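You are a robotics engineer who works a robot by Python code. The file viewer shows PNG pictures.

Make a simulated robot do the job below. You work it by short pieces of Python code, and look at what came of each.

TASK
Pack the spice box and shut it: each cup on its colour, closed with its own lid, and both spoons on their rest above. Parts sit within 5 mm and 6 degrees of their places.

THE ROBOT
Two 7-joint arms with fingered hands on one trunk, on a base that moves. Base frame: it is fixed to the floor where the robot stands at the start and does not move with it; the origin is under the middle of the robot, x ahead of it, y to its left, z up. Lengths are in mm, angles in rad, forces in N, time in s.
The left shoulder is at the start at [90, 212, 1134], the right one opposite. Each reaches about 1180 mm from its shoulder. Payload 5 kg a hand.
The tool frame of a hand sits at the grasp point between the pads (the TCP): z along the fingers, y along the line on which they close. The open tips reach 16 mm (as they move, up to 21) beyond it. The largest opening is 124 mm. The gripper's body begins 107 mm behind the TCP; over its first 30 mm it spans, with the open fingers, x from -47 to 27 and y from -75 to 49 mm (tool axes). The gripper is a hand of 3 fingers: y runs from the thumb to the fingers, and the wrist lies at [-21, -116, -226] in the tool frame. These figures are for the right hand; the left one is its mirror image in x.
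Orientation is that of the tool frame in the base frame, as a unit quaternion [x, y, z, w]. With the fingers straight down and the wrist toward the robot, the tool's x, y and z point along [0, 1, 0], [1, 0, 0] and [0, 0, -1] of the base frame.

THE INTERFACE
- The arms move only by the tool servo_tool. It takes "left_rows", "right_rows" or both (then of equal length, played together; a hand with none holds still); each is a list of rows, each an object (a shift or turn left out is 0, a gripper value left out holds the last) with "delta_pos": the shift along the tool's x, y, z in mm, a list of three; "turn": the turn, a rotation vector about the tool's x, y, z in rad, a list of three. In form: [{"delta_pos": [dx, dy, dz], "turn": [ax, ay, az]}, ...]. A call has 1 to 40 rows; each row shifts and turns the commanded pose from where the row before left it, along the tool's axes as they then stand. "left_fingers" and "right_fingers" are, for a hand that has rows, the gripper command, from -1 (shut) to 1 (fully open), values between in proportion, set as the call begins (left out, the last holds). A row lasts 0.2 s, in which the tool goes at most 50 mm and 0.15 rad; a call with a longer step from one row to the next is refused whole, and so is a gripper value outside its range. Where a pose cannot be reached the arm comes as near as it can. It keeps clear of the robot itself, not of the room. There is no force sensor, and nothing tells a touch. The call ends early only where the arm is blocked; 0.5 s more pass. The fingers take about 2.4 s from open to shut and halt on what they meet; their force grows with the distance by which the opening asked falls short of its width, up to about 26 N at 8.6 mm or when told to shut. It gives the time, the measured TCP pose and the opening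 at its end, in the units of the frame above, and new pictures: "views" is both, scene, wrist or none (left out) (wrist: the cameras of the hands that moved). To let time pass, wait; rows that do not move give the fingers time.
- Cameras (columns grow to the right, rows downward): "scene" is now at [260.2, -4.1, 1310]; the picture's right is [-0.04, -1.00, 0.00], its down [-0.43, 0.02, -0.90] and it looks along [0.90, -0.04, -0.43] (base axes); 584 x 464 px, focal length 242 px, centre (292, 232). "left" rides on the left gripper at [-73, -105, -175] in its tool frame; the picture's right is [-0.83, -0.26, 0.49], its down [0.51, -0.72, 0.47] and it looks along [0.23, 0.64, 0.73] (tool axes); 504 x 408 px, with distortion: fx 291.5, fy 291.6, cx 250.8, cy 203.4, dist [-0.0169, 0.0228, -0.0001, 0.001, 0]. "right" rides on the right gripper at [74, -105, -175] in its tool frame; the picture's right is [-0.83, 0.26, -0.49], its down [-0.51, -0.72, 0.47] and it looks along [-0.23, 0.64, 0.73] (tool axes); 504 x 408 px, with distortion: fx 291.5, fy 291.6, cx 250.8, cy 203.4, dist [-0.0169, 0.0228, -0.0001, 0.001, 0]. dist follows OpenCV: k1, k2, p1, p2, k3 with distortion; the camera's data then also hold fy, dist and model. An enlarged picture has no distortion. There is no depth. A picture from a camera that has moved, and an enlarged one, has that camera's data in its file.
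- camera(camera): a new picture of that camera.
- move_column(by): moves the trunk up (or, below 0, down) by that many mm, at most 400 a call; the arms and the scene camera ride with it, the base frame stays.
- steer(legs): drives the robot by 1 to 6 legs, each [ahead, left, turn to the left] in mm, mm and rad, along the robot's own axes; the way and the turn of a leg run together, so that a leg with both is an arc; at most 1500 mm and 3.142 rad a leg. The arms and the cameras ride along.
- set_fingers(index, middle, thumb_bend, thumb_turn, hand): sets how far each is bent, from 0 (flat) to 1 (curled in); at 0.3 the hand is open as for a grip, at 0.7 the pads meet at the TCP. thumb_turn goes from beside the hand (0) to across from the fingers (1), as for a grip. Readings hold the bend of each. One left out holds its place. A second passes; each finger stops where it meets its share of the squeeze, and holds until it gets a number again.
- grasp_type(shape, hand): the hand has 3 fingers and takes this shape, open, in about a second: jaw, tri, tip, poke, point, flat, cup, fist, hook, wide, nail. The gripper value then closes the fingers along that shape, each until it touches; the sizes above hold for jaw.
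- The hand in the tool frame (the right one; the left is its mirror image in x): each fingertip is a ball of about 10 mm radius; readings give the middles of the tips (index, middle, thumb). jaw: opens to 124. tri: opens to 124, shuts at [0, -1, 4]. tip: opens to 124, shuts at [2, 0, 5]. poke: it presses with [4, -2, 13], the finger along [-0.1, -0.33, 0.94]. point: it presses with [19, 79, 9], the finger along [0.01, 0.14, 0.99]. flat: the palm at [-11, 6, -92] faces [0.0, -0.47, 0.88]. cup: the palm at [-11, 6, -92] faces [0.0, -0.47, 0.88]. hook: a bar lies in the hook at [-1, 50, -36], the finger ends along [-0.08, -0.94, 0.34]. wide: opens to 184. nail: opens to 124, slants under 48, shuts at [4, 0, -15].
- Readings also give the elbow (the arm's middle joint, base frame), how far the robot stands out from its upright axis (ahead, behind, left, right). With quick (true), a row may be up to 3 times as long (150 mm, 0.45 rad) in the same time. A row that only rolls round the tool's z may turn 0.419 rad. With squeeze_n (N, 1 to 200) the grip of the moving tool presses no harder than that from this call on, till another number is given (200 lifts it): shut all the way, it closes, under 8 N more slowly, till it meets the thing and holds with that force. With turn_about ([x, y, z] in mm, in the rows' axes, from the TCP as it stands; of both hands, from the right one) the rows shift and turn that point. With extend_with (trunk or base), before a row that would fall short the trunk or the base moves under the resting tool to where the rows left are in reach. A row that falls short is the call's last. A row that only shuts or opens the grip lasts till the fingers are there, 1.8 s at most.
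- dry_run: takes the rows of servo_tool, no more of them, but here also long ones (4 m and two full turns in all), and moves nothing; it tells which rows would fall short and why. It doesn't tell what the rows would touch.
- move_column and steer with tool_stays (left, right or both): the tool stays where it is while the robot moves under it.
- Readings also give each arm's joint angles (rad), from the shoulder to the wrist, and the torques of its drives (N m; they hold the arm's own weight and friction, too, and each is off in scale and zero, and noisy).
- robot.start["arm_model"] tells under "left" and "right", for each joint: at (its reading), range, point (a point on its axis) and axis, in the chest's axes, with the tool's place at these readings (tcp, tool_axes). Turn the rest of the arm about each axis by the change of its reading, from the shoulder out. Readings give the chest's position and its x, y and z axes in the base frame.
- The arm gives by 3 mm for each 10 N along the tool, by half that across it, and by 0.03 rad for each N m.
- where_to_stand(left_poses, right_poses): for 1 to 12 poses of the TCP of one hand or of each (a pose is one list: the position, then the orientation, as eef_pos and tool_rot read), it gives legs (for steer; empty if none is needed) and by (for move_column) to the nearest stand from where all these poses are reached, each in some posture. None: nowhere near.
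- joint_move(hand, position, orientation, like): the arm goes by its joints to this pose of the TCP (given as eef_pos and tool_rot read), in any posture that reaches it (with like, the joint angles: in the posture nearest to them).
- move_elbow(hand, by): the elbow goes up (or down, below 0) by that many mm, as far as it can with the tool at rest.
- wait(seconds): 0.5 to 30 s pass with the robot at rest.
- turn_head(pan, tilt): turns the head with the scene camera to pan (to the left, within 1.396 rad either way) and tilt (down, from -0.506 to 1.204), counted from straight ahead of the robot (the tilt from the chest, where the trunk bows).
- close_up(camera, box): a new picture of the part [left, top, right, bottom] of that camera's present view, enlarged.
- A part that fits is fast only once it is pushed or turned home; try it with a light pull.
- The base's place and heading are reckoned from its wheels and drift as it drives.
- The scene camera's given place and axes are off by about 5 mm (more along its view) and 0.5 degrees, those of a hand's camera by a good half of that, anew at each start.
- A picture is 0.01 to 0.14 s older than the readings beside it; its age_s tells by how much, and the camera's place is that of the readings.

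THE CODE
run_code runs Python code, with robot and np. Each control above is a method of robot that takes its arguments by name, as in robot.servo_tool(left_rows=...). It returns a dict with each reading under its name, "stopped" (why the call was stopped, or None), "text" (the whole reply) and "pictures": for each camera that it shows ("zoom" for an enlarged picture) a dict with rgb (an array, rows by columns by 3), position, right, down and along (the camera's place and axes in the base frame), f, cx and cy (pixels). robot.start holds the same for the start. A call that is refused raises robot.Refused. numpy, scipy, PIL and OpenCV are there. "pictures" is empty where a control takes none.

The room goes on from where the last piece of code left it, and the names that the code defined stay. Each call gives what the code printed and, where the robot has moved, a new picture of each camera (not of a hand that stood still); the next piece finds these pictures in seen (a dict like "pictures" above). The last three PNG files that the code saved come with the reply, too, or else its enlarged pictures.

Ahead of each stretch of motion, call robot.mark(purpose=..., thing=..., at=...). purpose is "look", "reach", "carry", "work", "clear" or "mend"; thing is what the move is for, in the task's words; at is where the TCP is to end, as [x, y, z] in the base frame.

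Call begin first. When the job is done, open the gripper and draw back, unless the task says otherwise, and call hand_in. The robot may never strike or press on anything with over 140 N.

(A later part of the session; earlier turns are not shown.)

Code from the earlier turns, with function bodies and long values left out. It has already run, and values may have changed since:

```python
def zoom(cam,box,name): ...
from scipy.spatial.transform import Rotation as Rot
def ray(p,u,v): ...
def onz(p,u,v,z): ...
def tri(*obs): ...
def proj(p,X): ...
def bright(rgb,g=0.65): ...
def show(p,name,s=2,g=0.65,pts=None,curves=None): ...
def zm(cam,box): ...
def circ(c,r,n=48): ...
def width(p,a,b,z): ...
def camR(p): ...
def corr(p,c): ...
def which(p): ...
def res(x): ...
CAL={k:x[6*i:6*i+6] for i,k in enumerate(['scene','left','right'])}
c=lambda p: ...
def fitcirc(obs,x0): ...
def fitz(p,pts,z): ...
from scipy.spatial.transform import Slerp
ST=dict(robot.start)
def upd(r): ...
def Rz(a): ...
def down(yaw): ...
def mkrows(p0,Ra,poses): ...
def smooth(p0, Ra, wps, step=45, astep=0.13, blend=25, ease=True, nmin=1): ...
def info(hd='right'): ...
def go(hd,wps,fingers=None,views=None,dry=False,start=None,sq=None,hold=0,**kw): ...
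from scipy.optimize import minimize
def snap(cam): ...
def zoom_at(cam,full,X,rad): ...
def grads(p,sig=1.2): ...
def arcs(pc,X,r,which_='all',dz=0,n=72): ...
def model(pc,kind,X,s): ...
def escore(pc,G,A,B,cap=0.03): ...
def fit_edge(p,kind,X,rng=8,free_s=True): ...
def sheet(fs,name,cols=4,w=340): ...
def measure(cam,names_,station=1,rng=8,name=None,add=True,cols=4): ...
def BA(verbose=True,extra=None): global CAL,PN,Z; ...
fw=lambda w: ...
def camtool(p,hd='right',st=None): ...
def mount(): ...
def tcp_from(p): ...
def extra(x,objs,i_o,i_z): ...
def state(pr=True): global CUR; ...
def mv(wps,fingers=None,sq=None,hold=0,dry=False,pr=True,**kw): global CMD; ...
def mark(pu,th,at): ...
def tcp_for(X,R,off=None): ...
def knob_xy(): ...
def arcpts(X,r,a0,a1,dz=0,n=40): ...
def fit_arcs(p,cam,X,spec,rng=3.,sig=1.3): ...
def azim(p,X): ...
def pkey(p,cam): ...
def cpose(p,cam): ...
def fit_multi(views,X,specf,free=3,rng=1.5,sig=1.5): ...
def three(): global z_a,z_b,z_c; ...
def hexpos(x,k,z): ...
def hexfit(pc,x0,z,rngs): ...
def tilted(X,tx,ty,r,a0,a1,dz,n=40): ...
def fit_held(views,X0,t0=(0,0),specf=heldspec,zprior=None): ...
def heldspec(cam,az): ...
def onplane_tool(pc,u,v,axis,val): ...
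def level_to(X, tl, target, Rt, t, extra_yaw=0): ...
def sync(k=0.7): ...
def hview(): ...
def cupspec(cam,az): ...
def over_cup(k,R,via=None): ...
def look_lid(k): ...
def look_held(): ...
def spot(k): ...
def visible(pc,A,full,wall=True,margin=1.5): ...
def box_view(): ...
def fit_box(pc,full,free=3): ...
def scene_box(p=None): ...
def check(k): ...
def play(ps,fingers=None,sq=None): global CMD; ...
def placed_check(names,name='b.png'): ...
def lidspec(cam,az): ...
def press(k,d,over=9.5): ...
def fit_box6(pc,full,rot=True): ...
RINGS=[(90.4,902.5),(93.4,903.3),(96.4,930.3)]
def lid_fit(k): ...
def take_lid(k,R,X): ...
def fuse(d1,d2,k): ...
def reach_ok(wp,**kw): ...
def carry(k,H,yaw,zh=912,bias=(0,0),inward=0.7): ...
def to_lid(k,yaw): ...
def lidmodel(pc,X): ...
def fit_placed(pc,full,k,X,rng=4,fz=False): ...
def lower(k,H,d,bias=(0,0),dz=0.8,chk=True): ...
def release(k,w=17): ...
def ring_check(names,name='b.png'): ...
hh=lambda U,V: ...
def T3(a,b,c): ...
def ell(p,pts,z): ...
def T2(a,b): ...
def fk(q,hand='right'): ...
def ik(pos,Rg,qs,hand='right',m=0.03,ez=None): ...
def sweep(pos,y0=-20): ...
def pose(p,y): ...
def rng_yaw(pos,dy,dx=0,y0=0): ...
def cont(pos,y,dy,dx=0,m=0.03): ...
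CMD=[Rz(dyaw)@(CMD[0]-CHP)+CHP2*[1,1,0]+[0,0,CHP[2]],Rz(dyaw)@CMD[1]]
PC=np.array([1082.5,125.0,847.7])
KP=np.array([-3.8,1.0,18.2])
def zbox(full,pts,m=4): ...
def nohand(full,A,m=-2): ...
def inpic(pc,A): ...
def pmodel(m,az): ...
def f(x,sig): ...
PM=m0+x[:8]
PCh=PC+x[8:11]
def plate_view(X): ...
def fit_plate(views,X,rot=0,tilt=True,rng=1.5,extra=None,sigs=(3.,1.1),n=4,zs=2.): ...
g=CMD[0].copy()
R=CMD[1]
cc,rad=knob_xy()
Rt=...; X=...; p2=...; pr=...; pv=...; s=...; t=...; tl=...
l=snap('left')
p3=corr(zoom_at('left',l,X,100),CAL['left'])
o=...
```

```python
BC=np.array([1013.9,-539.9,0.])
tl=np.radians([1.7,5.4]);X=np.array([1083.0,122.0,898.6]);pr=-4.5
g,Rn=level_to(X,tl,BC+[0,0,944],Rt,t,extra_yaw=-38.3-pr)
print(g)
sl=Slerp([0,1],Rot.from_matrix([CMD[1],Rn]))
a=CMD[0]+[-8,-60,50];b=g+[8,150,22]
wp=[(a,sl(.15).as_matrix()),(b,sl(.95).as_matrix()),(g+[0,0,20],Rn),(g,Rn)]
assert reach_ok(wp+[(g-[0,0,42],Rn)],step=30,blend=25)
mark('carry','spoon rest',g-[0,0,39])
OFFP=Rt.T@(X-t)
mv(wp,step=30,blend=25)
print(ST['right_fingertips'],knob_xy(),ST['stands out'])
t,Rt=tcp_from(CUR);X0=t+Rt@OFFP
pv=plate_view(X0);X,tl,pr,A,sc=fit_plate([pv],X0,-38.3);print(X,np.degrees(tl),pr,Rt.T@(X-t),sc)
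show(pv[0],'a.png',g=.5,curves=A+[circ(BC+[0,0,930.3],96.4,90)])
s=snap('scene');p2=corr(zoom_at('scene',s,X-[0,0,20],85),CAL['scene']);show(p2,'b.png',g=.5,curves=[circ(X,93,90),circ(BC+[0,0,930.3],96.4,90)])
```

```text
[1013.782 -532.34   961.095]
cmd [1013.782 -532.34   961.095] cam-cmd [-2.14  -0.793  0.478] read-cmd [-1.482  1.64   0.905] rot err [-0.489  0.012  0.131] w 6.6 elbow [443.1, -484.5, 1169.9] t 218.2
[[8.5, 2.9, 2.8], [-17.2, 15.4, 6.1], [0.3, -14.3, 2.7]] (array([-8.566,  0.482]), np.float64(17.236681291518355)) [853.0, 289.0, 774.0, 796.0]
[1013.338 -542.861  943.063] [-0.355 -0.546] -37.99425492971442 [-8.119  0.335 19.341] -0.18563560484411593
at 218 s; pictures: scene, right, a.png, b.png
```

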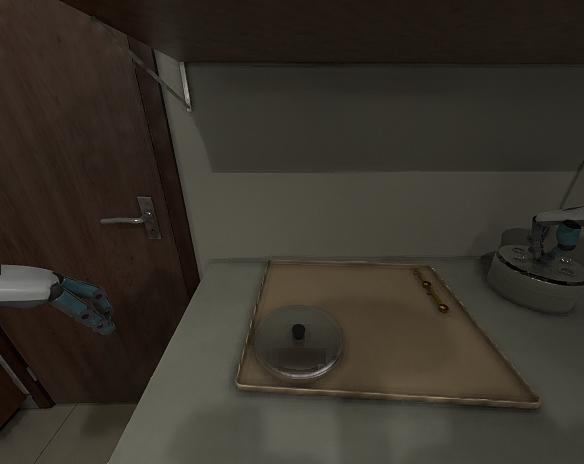

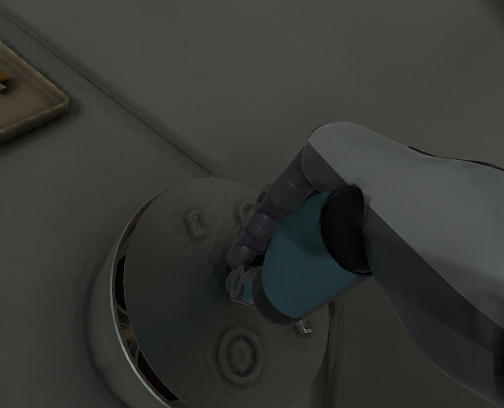

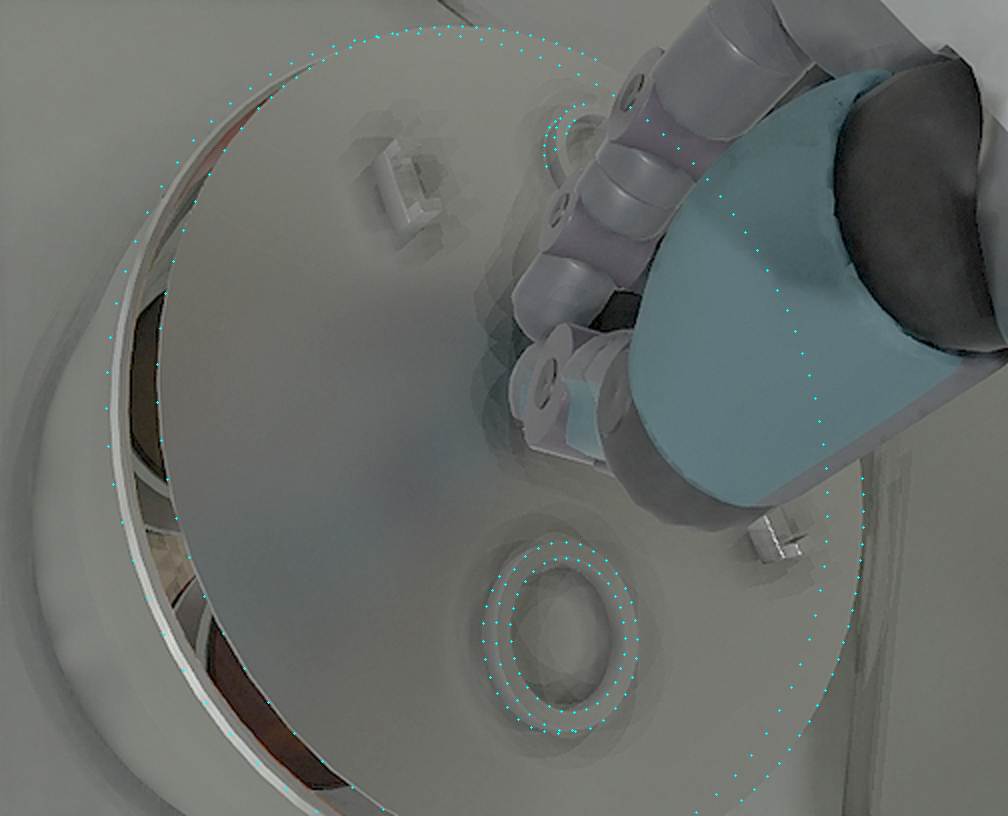

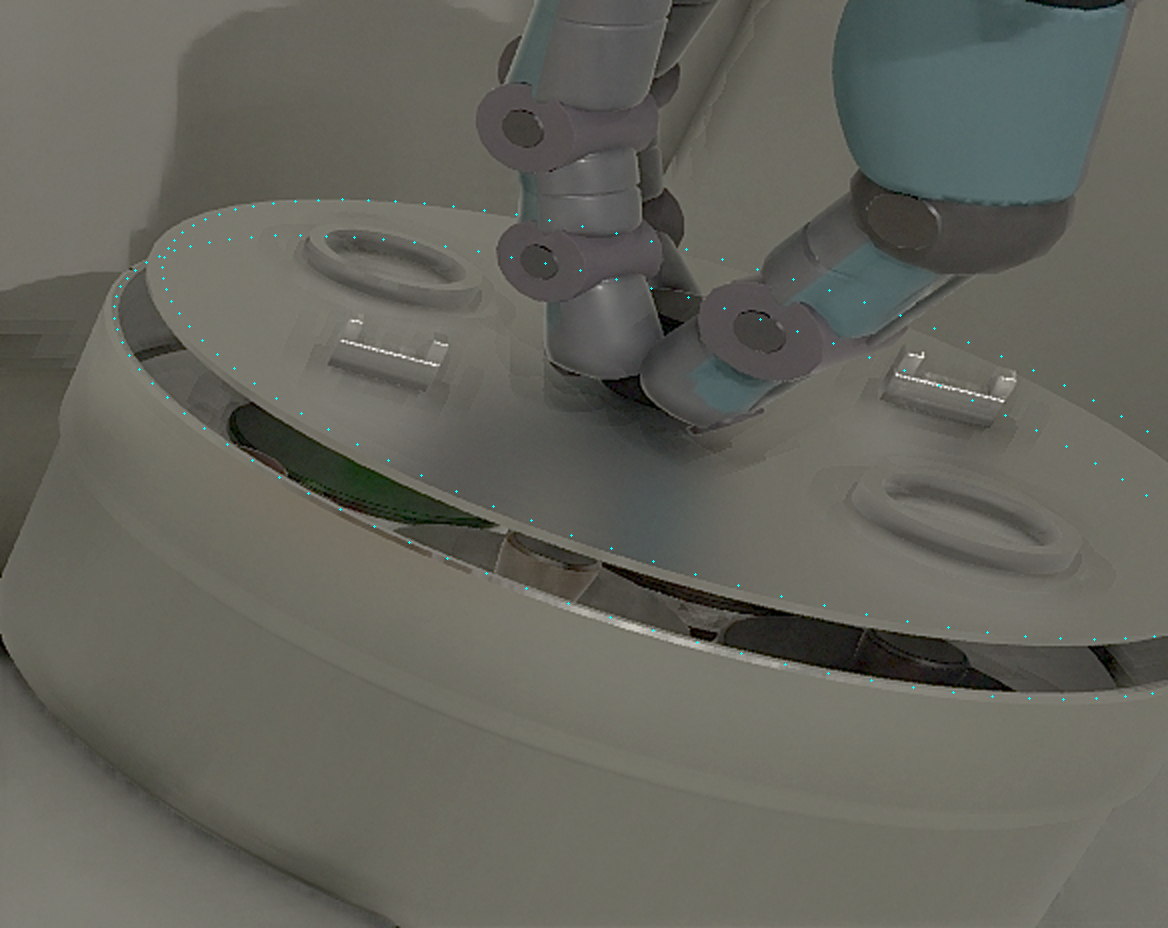

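```python
print(RINGS)
def fit_rim(pc,full,C,Xp=None,Rp=93,zs=1.,rings=((96.4,930.3),(94.5,930.3)),sigs=(3.,1.),arc=(0,359)):
    az=azim(pc,C);L=[arcpts(np.r_[C[:2],z],r,az+arc[0],az+arc[1],0,200) for r,z in rings]
    A=np.vstack([a for a,b in L]);B=np.vstack([b for a,b in L]);ok=inpic(pc,A)
    if full is not None: ok&=nohand(full,A,-4)
    if Xp is not None:
        o=pc['position'];I=A+(o-A)*((Xp[2]-A[:,2])/(o[2]-A[:,2]))[:,None]
        ok&=(np.linalg.norm(I[:,:2]-Xp[:2],axis=1)>Rp+1.0)|(A[:,2]>Xp[2])
    A=A[ok];B=B[ok];GG={s:grads(pc,s) for s in sigs};best=None;rs=np.random.RandomState(0)
    for it in range(8):
        x=np.r_[rs.randn(2)*1.5*(it>0),0.]
        for sig in sigs:
            o=minimize(lambda x:-escore(pc,GG[sig],A+x,B+x)+1e-3*(x[2]/zs)**2,x,method='Nelder-Mead',options=dict(initial_simplex=np.vstack([x,x+.5*np.eye(3)]),xatol=.02,fatol=1e-6));x=o.x
        if best is None or o.fun<best.fun: best=o
    return np.r_[C[:2],930.3]+best.x,A+best.x
def rel_plate(X,pr):
    t,Rt=tcp_from(CUR)
    full=corr(snap('right'),CAL['right']);pc=corr(zm('right',zbox(full,np.vstack([circ(X,96),circ(BC+[0,0,930],100)]))),CAL['right'])
    X,tl,pr,A,sc=fit_plate([(pc,full)],X,pr);C,A2=fit_rim(pc,full,BC,X)
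    print('hand: plate',X,np.degrees(tl),pr,'in tool',Rt.T@(X-t),'rim',C,'plate-rim',X-C);show(pc,'a.png',g=.5,curves=A+[A2])
    s=snap('scene');p2=corr(zoom_at('scene',s,X-[0,0,5],85),CAL['scene'])
    X2,tl2,pr2,A,sc=fit_plate([(p2,None)],X,pr,zs=.7);C2,A2=fit_rim(p2,None,BC,X2,zs=.5)
    print('scene: plate',X2,np.degrees(tl2),pr2,'rim',C2,'plate-rim',X2-C2);show(p2,'b.png',g=.5,curves=A+[A2])
    return X,tl,pr,C
X,tl,pr,C=rel_plate(X,pr)
```

```text
[(90.4, 902.5), (93.4, 903.3), (96.4, 930.3)]
hand: plate [1013.356 -542.873  943.017] [-0.306 -0.531] -37.995500491001096 in tool [-8.127  0.349 19.389] rim [1013.669 -542.364  930.06 ] plate-rim [-0.313 -0.509 12.957]
scene: plate [1012.913 -537.553  942.651] [-0.135 -0.679] -39.300971424811344 rim [1014.362 -539.048  930.466] plate-rim [-1.45   1.496 12.185]
at 218 s; pictures: a.png, b.png
```

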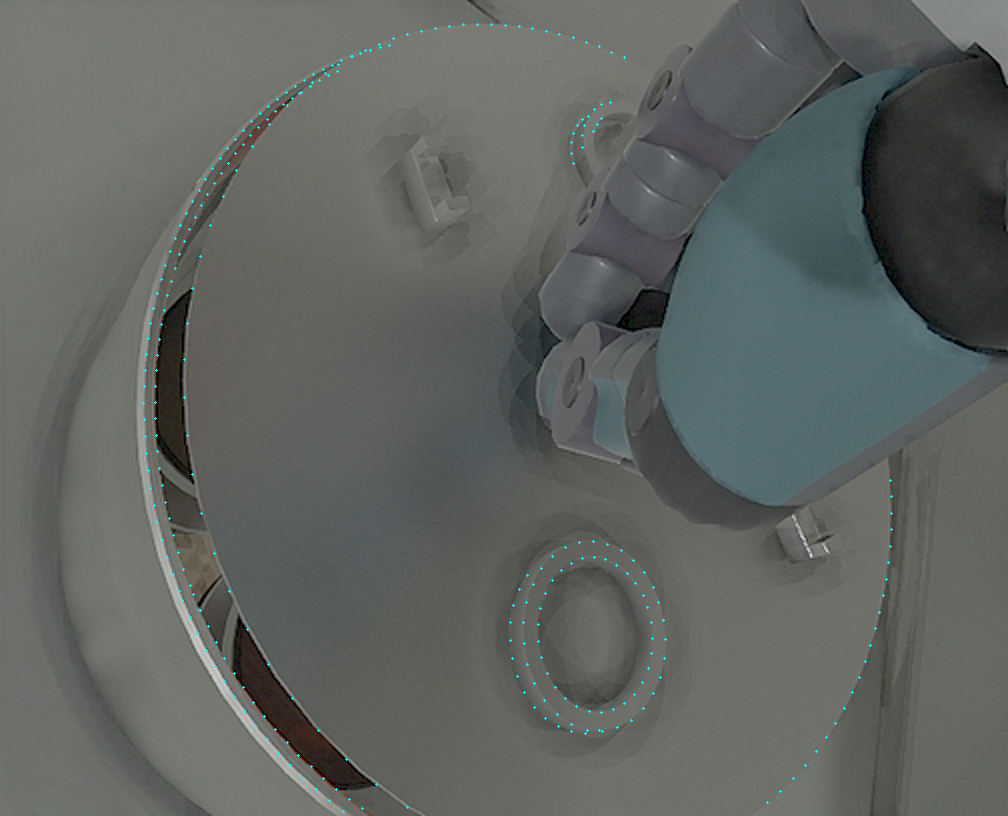

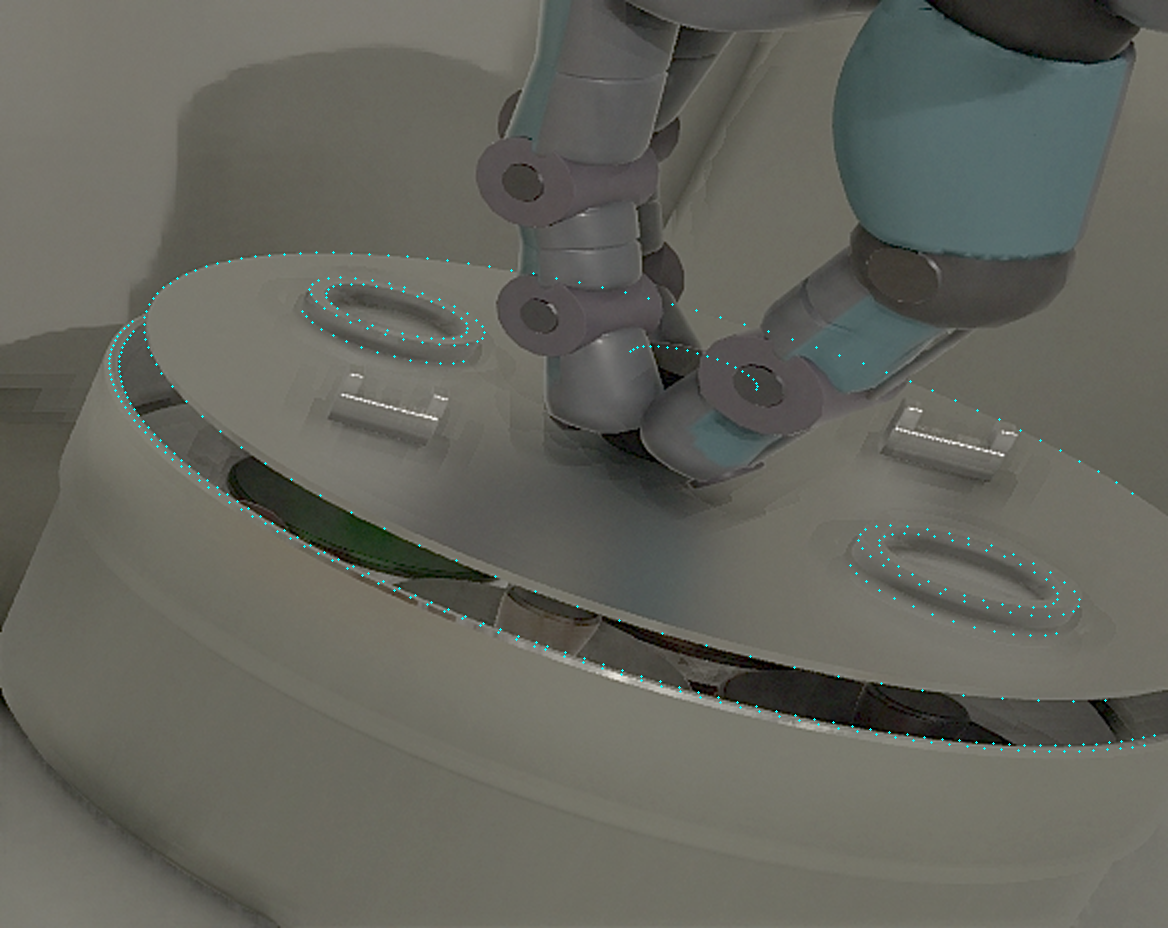

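```python
t,Rt=tcp_from(CUR)
g,Rn=level_to(X,np.radians([-.25,-.5]),X+[-.2,1.3,-9],Rt,t)
mark('carry','spoon rest',g-[0,0,29])
mv([(g,Rn)],step=5)
def rel_plate(X,pr):
    t,Rt=tcp_from(CUR)
    full=corr(snap('right'),CAL['right']);pc=corr(zm('right',zbox(full,np.vstack([circ(X,96),circ(BC+[0,0,930],100)]))),CAL['right'])
    X,tl,pr,A,sc=fit_plate([(pc,full)],X,pr);C,A2=fit_rim(pc,full,BC,X,rings=((96.4,930.3),(95.2,930.3),(94.3,929.6)),sigs=(2.,.7))
    print('hand: plate',X,np.degrees(tl),pr,'in tool',Rt.T@(X-t),'rim',C,'plate-rim',X-C);show(pc,'a.png',g=.5,curves=A+[A2])
    s=snap('scene');p2=corr(zoom_at('scene',s,X-[0,0,5],85),CAL['scene'])
    X2,tl2,pr2,A,sc=fit_plate([(p2,None)],X,pr,zs=.7);C2,A2=fit_rim(p2,None,BC,X2,zs=.5)
    print('scene: plate',X2,np.degrees(tl2),pr2,'rim',C2,'plate-rim',X2-C2);show(p2,'b.png',g=.5)
    show(zm('right',[100,190,230,408]),'c.png',g=.5)
    return X,tl,pr,C
t,Rt=tcp_from(CUR)
X,tl,pr,C=rel_plate(t+Rt@[-8.1,.35,19.3],pr)
```

```text
cmd [1013.745 -531.122  952.151] cam-cmd [-2.87   1.629  1.56 ] read-cmd [-2.545  1.422  2.149] rot err [-0.156 -0.092  0.035] w 6.6 elbow [444.8, -483.1, 1168.2] t 219.1
hand: plate [1012.651 -539.077  935.164] [-0.125 -0.342] -38.13073775473472 in tool [-8.171  0.561 19.285] rim [1012.51  -538.89   931.285] plate-rim [ 0.141 -0.187  3.879]
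scene: plate [1010.274 -534.113  934.814] [ 0.859 -0.126] -38.388088482267186 rim [1014.198 -539.035  930.384] plate-rim [-3.925  4.922  4.431]
at 219 s; pictures: scene, right, a.png, b.png, c.png
```

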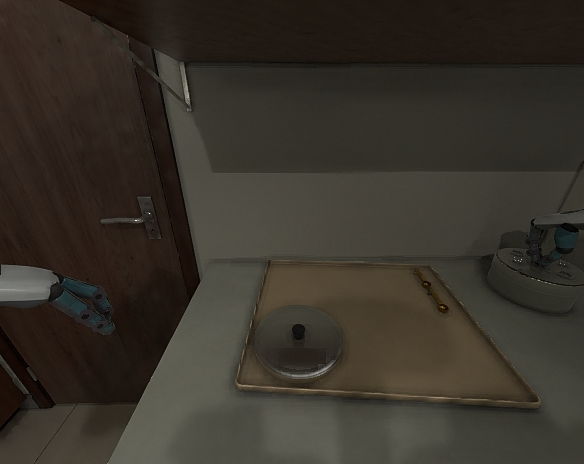

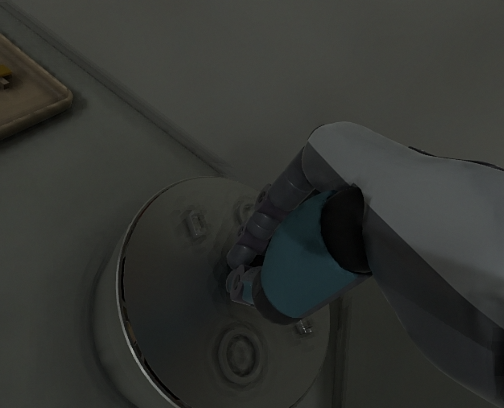

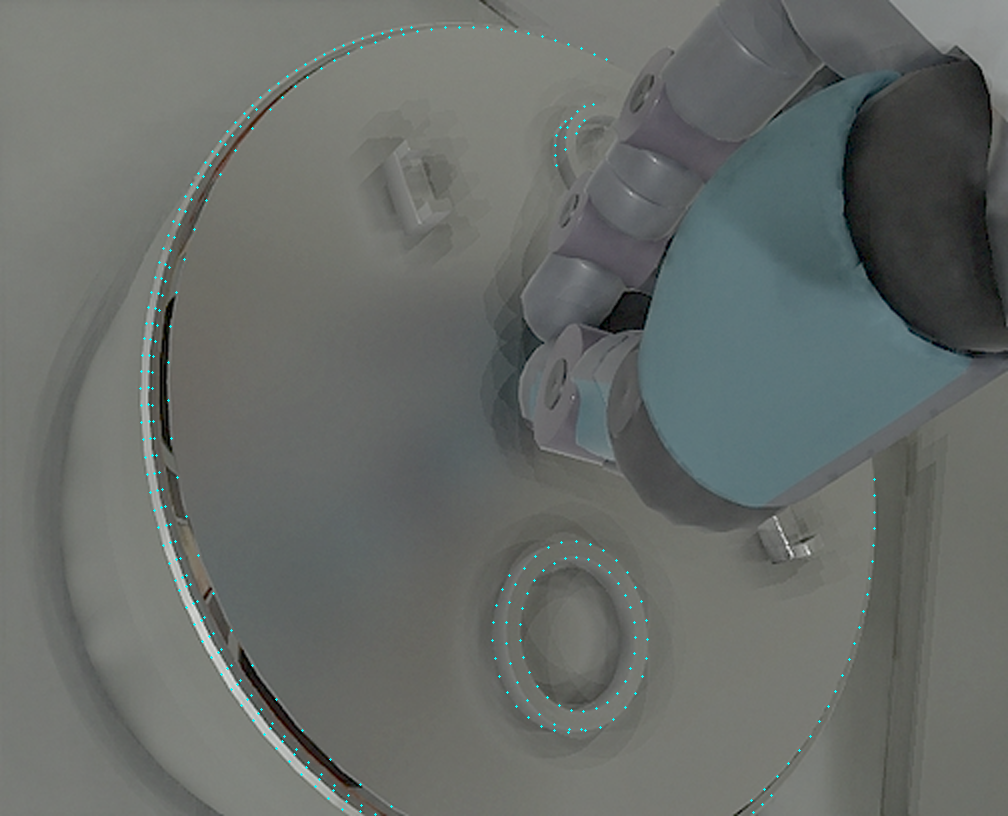

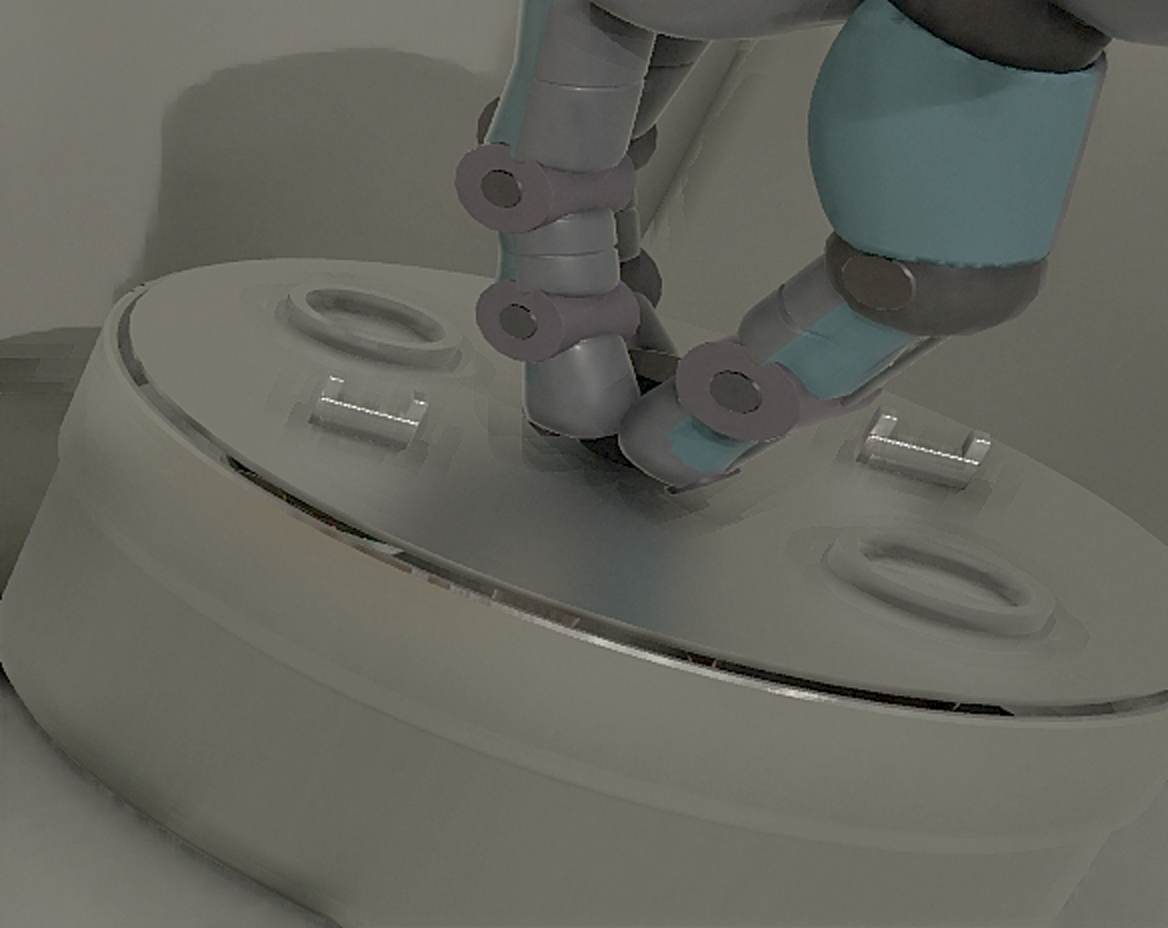

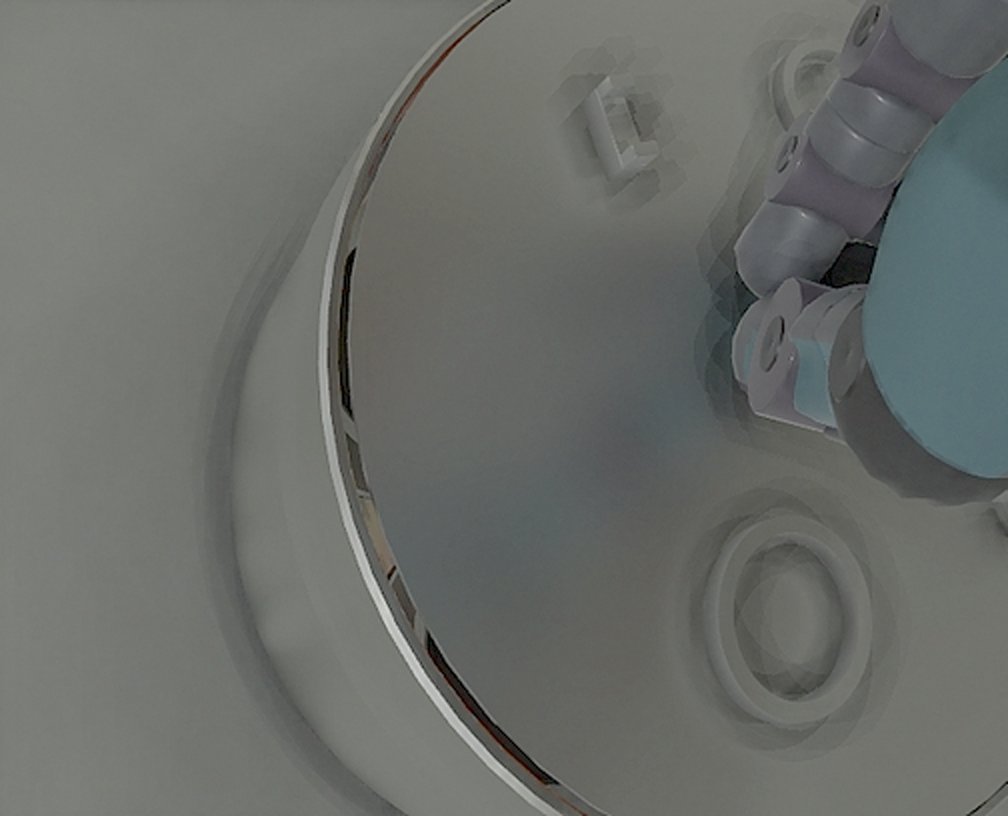

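```python
g0=CMD[0].copy();R=CMD[1]
play([(g0+[0,0,-h],R) for h in(1.5,3.5,6,9,12)])
print(ST['right_fingertips'],ST['right_joint torques'])
t,Rt=tcp_from(CUR)
full=corr(snap('right'),CAL['right']);pc=corr(zm('right',zbox(full,circ(BC+[0,0,930],102))),CAL['right'])
def inrim(pc,A):
    o=pc['position'];I=A+(o-A)*((930.3-A[:,2])/(o[2]-A[:,2]))[:,None];return np.linalg.norm(I[:,:2]-BC[:2],axis=1)<92
X,tl,pr,A,sc=fit_plate([(pc,full)],t+Rt@[-8.15,.5,19.3],pr,extra=inrim);C,A2=fit_rim(pc,full,BC,None,rings=((96.4,930.3),(95.2,930.3)),sigs=(2.,.7))
print(X,np.degrees(tl),pr,'in tool',Rt.T@(X-t),'rim',C,X-C);show(pc,'a.png',g=.5,curves=A+[A2])
s=snap('scene');show(zoom_at('scene',s,X,85),'b.png',g=.5)
```

```text
cmd [1013.745 -531.122  940.151] cam-cmd [-1.662  1.341  1.115] read-cmd [0.055 0.022 1.049] rot err [-0.135 -0.037  0.068] w 6.6 elbow [445.6, -483.6, 1171.0] t 220.4
[[8.5, 2.9, 2.8], [-17.2, 15.4, 6.1], [-0.3, -14.3, 2.9]] [26.72, 13.82, 21.51, -0.28, 0.38, 1.33, 0.62]
[1013.613 -539.182  923.278] [0.665 0.887] -38.00170664336837 in tool [-8.034  0.363 18.698] rim [1012.262 -539.077  931.177] [ 1.351 -0.105 -7.899]
at 220 s; pictures: scene, right, a.png, b.png
```

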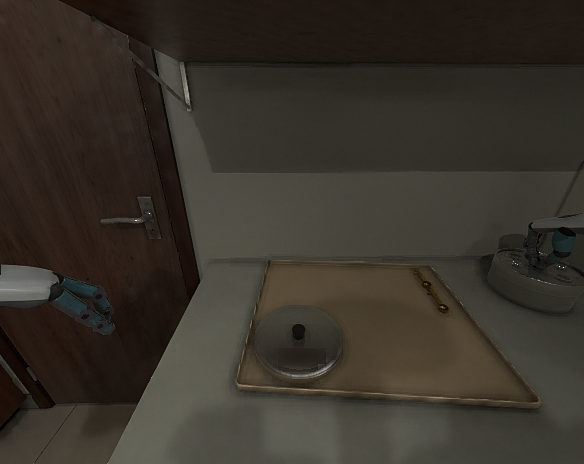

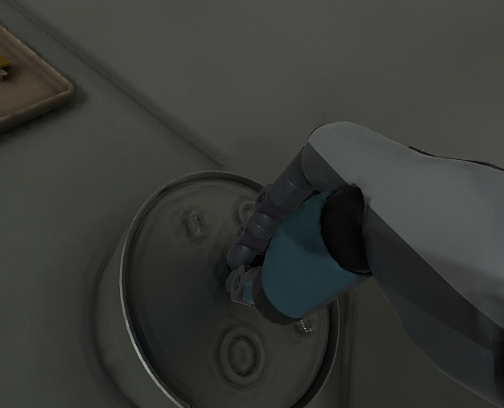

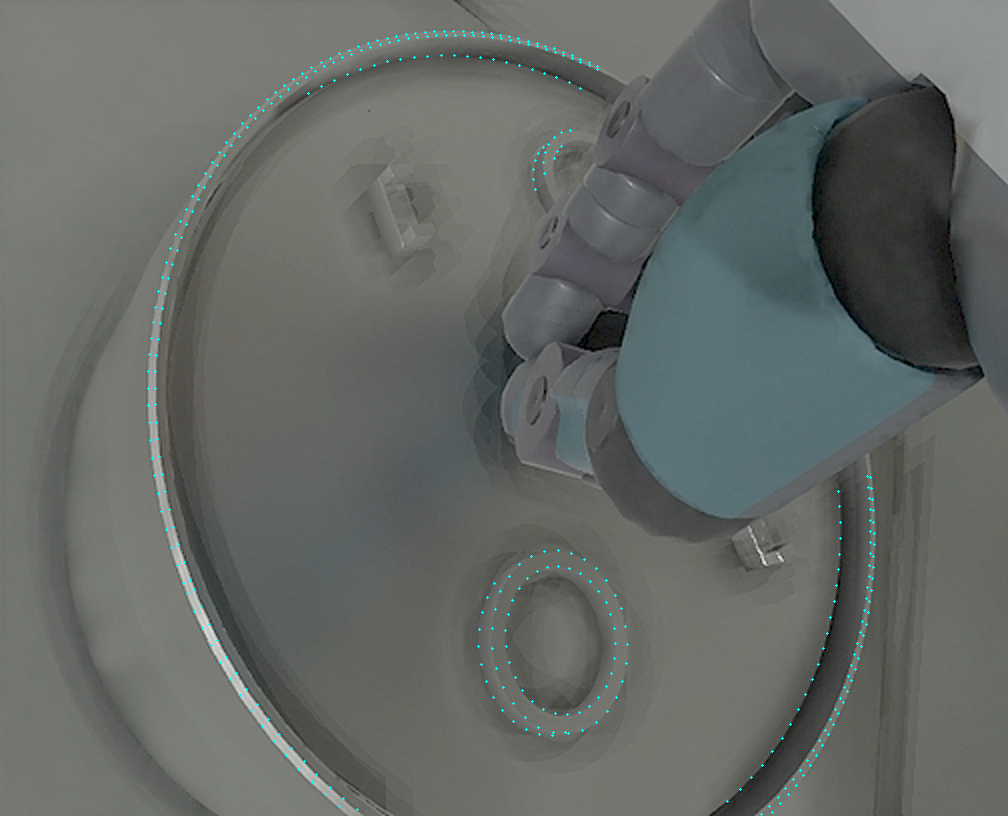

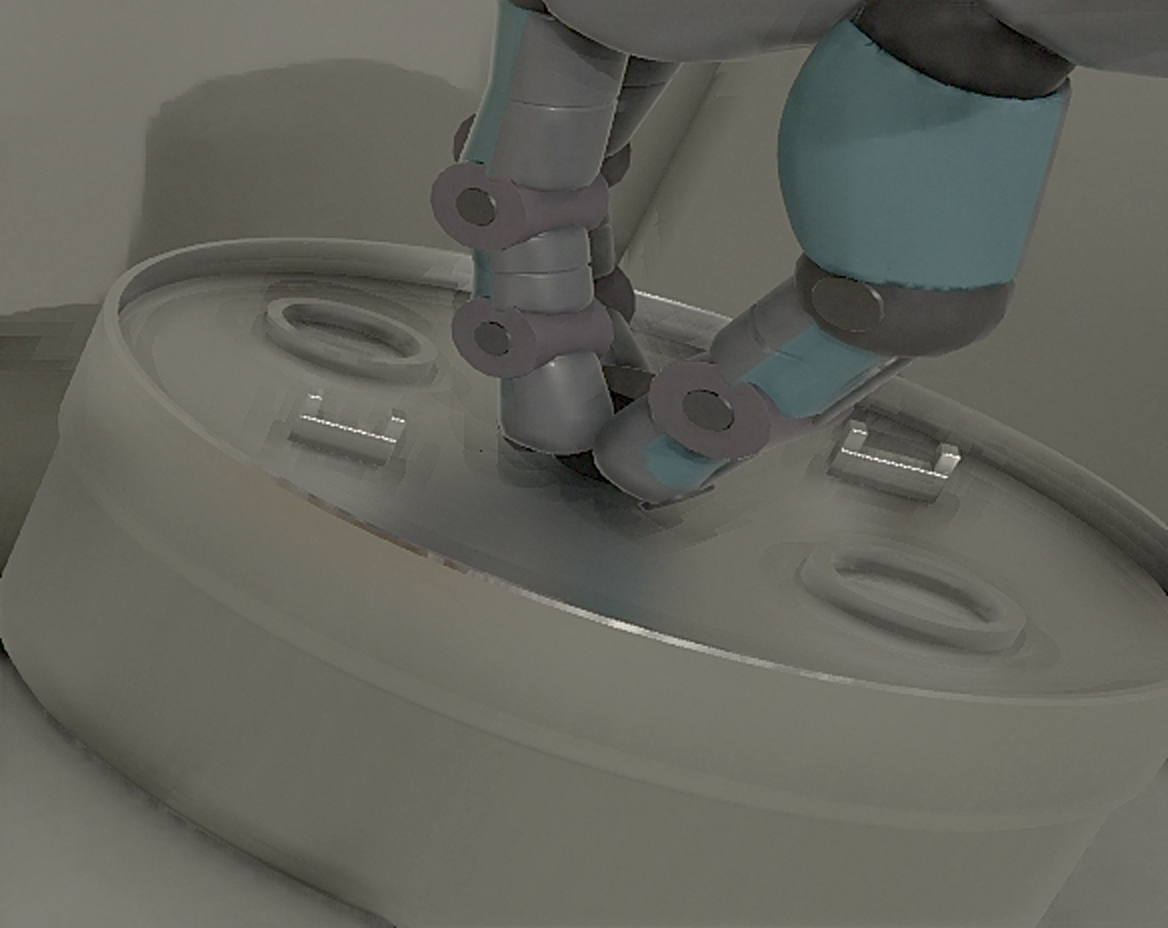

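```python
g0=CMD[0].copy();R=CMD[1]
play([(g0+[0.1,-0.1,-h],R) for h in(2,5,9,13,16,17.8)])
print(ST['right_fingertips'],ST['right_joint torques'])
def plate_in_box(X0,pr,name='a.png',tilt=True):
    t,Rt=tcp_from(CUR)
    full=corr(snap('right'),CAL['right']);pc=corr(zm('right',zbox(full,circ(BC+[0,0,930],102))),CAL['right'])
    X,tl,pr,A,sc=fit_plate([(pc,full)],X0,pr,extra=inrim,tilt=tilt);C,A2=fit_rim(pc,full,BC,None,rings=((96.4,930.3),(95.2,930.3)),sigs=(2.,.7))
    print(X,np.degrees(tl),pr,'in tool',Rt.T@(X-t),'rim',C,X-C);show(pc,name,g=.5,curves=A+[A2]);return X,pr,C
t,Rt=tcp_from(CUR)
X,pr,C=plate_in_box(t+Rt@[-8.1,.4,19],pr)
s=snap('scene');show(zoom_at('scene',s,X,85),'b.png',g=.5)
```

```text
cmd [1013.845 -531.222  922.351] cam-cmd [-0.48   0.971  1.871] read-cmd [-1.045  0.122  1.649] rot err [-0.175 -0.134  0.145] w 6.5 elbow [444.3, -481.8, 1168.9] t 221.9
[[8.5, 2.9, 2.8], [-17.2, 15.4, 6.1], [-0.3, -14.3, 2.9]] [25.97, 13.82, 21.56, -0.13, 0.3, 1.28, 0.51]
[1015.153 -540.335  907.227] [2.896 0.145] -38.190615219712164 in tool [-8.785  0.613 17.78 ] rim [1013.523 -540.061  931.621] [  1.631  -0.273 -24.394]
at 222 s; pictures: scene, right, a.png, b.png
```

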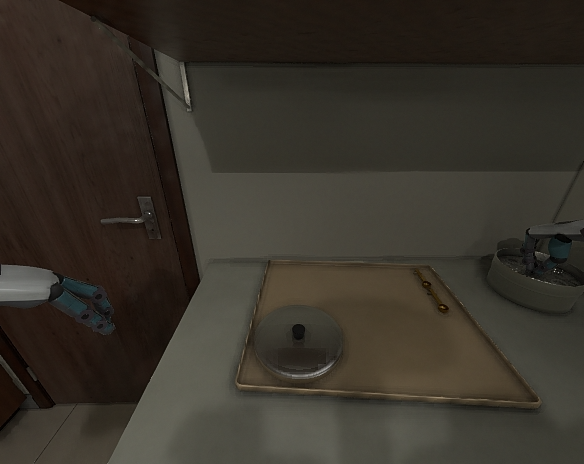

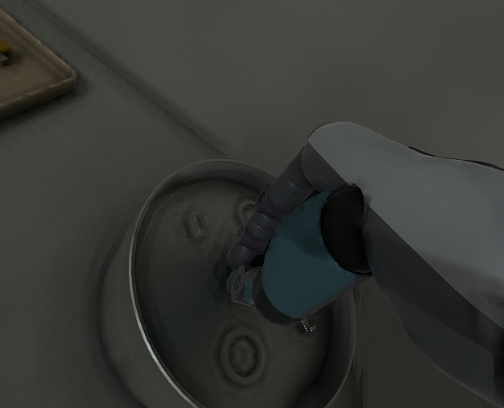

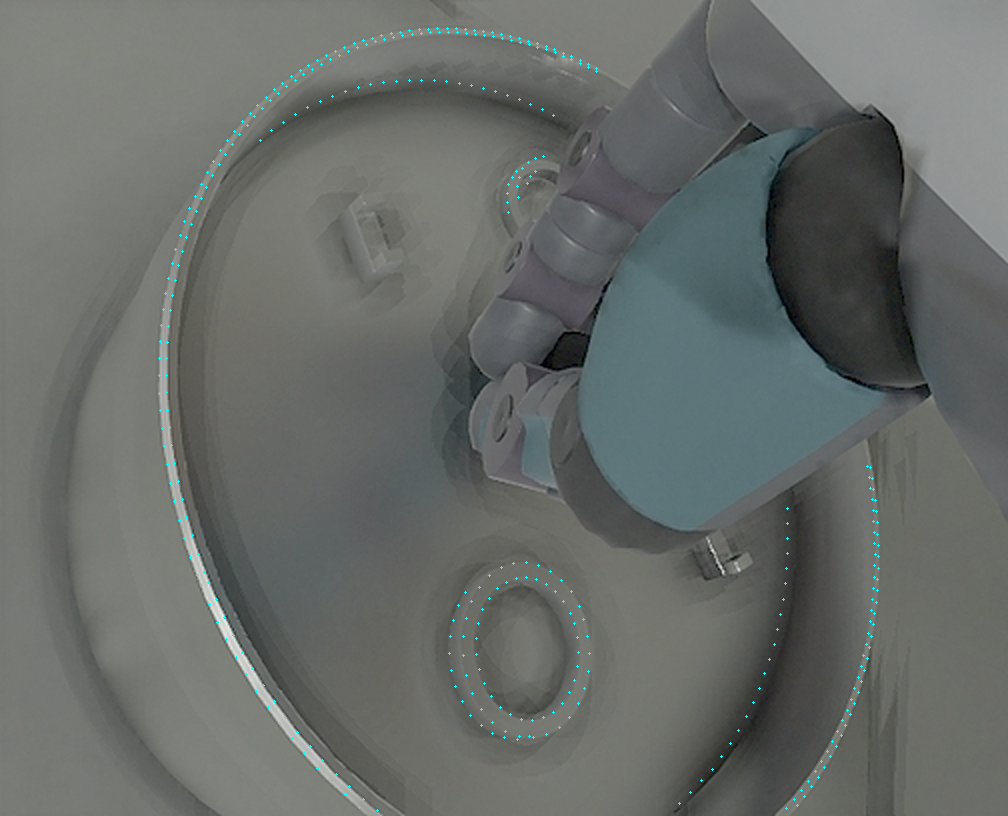

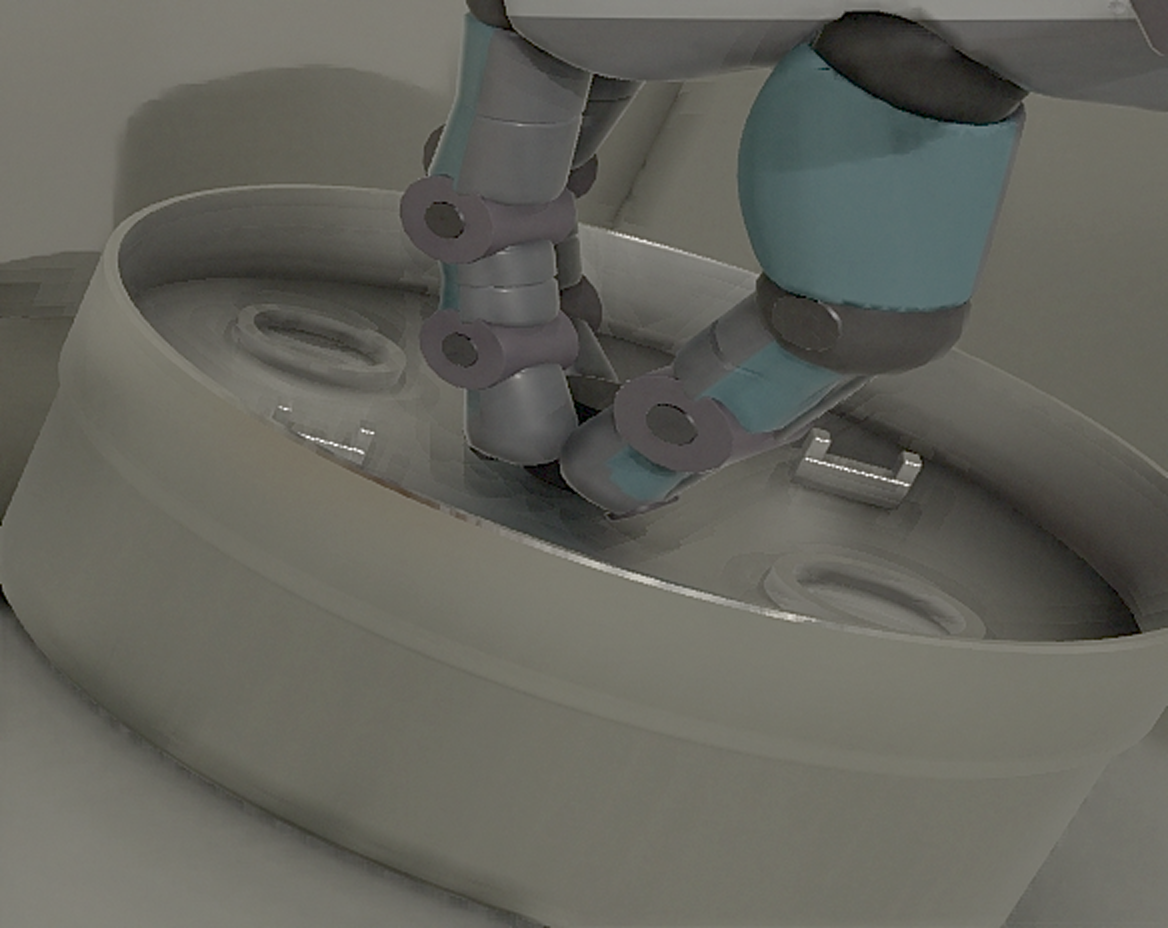

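```python
g0=CMD[0].copy();R=CMD[1]
mark('clear','spoon rest',g0+[0,0,50])
R2=down(-8);sl=Slerp([0,1],Rot.from_matrix([R,R2]))
play([(g0+[0,0,h],sl(f).as_matrix()) for h,f in((0,0),(0.3,0),(1,0),(2.5,0),(7,0),(16,.15),(28,.45),(40,.8),(48,1))],fingers=fw(30))
print(ST['right_fingertips'])
X,pr,C=plate_in_box(BC+[0,0,905.8],-38.2,tilt=False)
s=snap('scene');p2=corr(zoom_at('scene',s,X,85),CAL['scene'])
X2,tl2,pr2,A,sc=fit_plate([(p2,None)],BC+[0,0,905.8],pr,extra=inrim,tilt=False,zs=.7);print(X2,pr2);show(p2,'b.png',g=.5,curves=A)
SS2=corr(zoom_at('scene',s,np.array([1020,-245,855.]),75),CAL['scene']);show(SS2,'c.png',g=.5)
```

```text
cmd [1013.845 -531.222  970.351] cam-cmd [-1.379  2.622  1.217] read-cmd [-1.245  1.222  1.549] rot err [-0.279 -0.058  0.096] w 31.0 elbow [455.9, -480.5, 1178.3] t 225.2
[[8.2, 25.1, 5.3], [-15.6, 25.8, 4.7], [0.3, -26.5, 3.3]]
[1014.783 -540.66   906.378] [ 0.023 -0.006] -35.68416748721004 in tool [-11.321   3.844  65.25 ] rim [1013.284 -538.316  931.019] [  1.499  -2.343 -24.641]
[1015.757 -537.422  905.727] -35.35111875493527
at 225 s; pictures: scene, right, a.png, b.png, c.png
```

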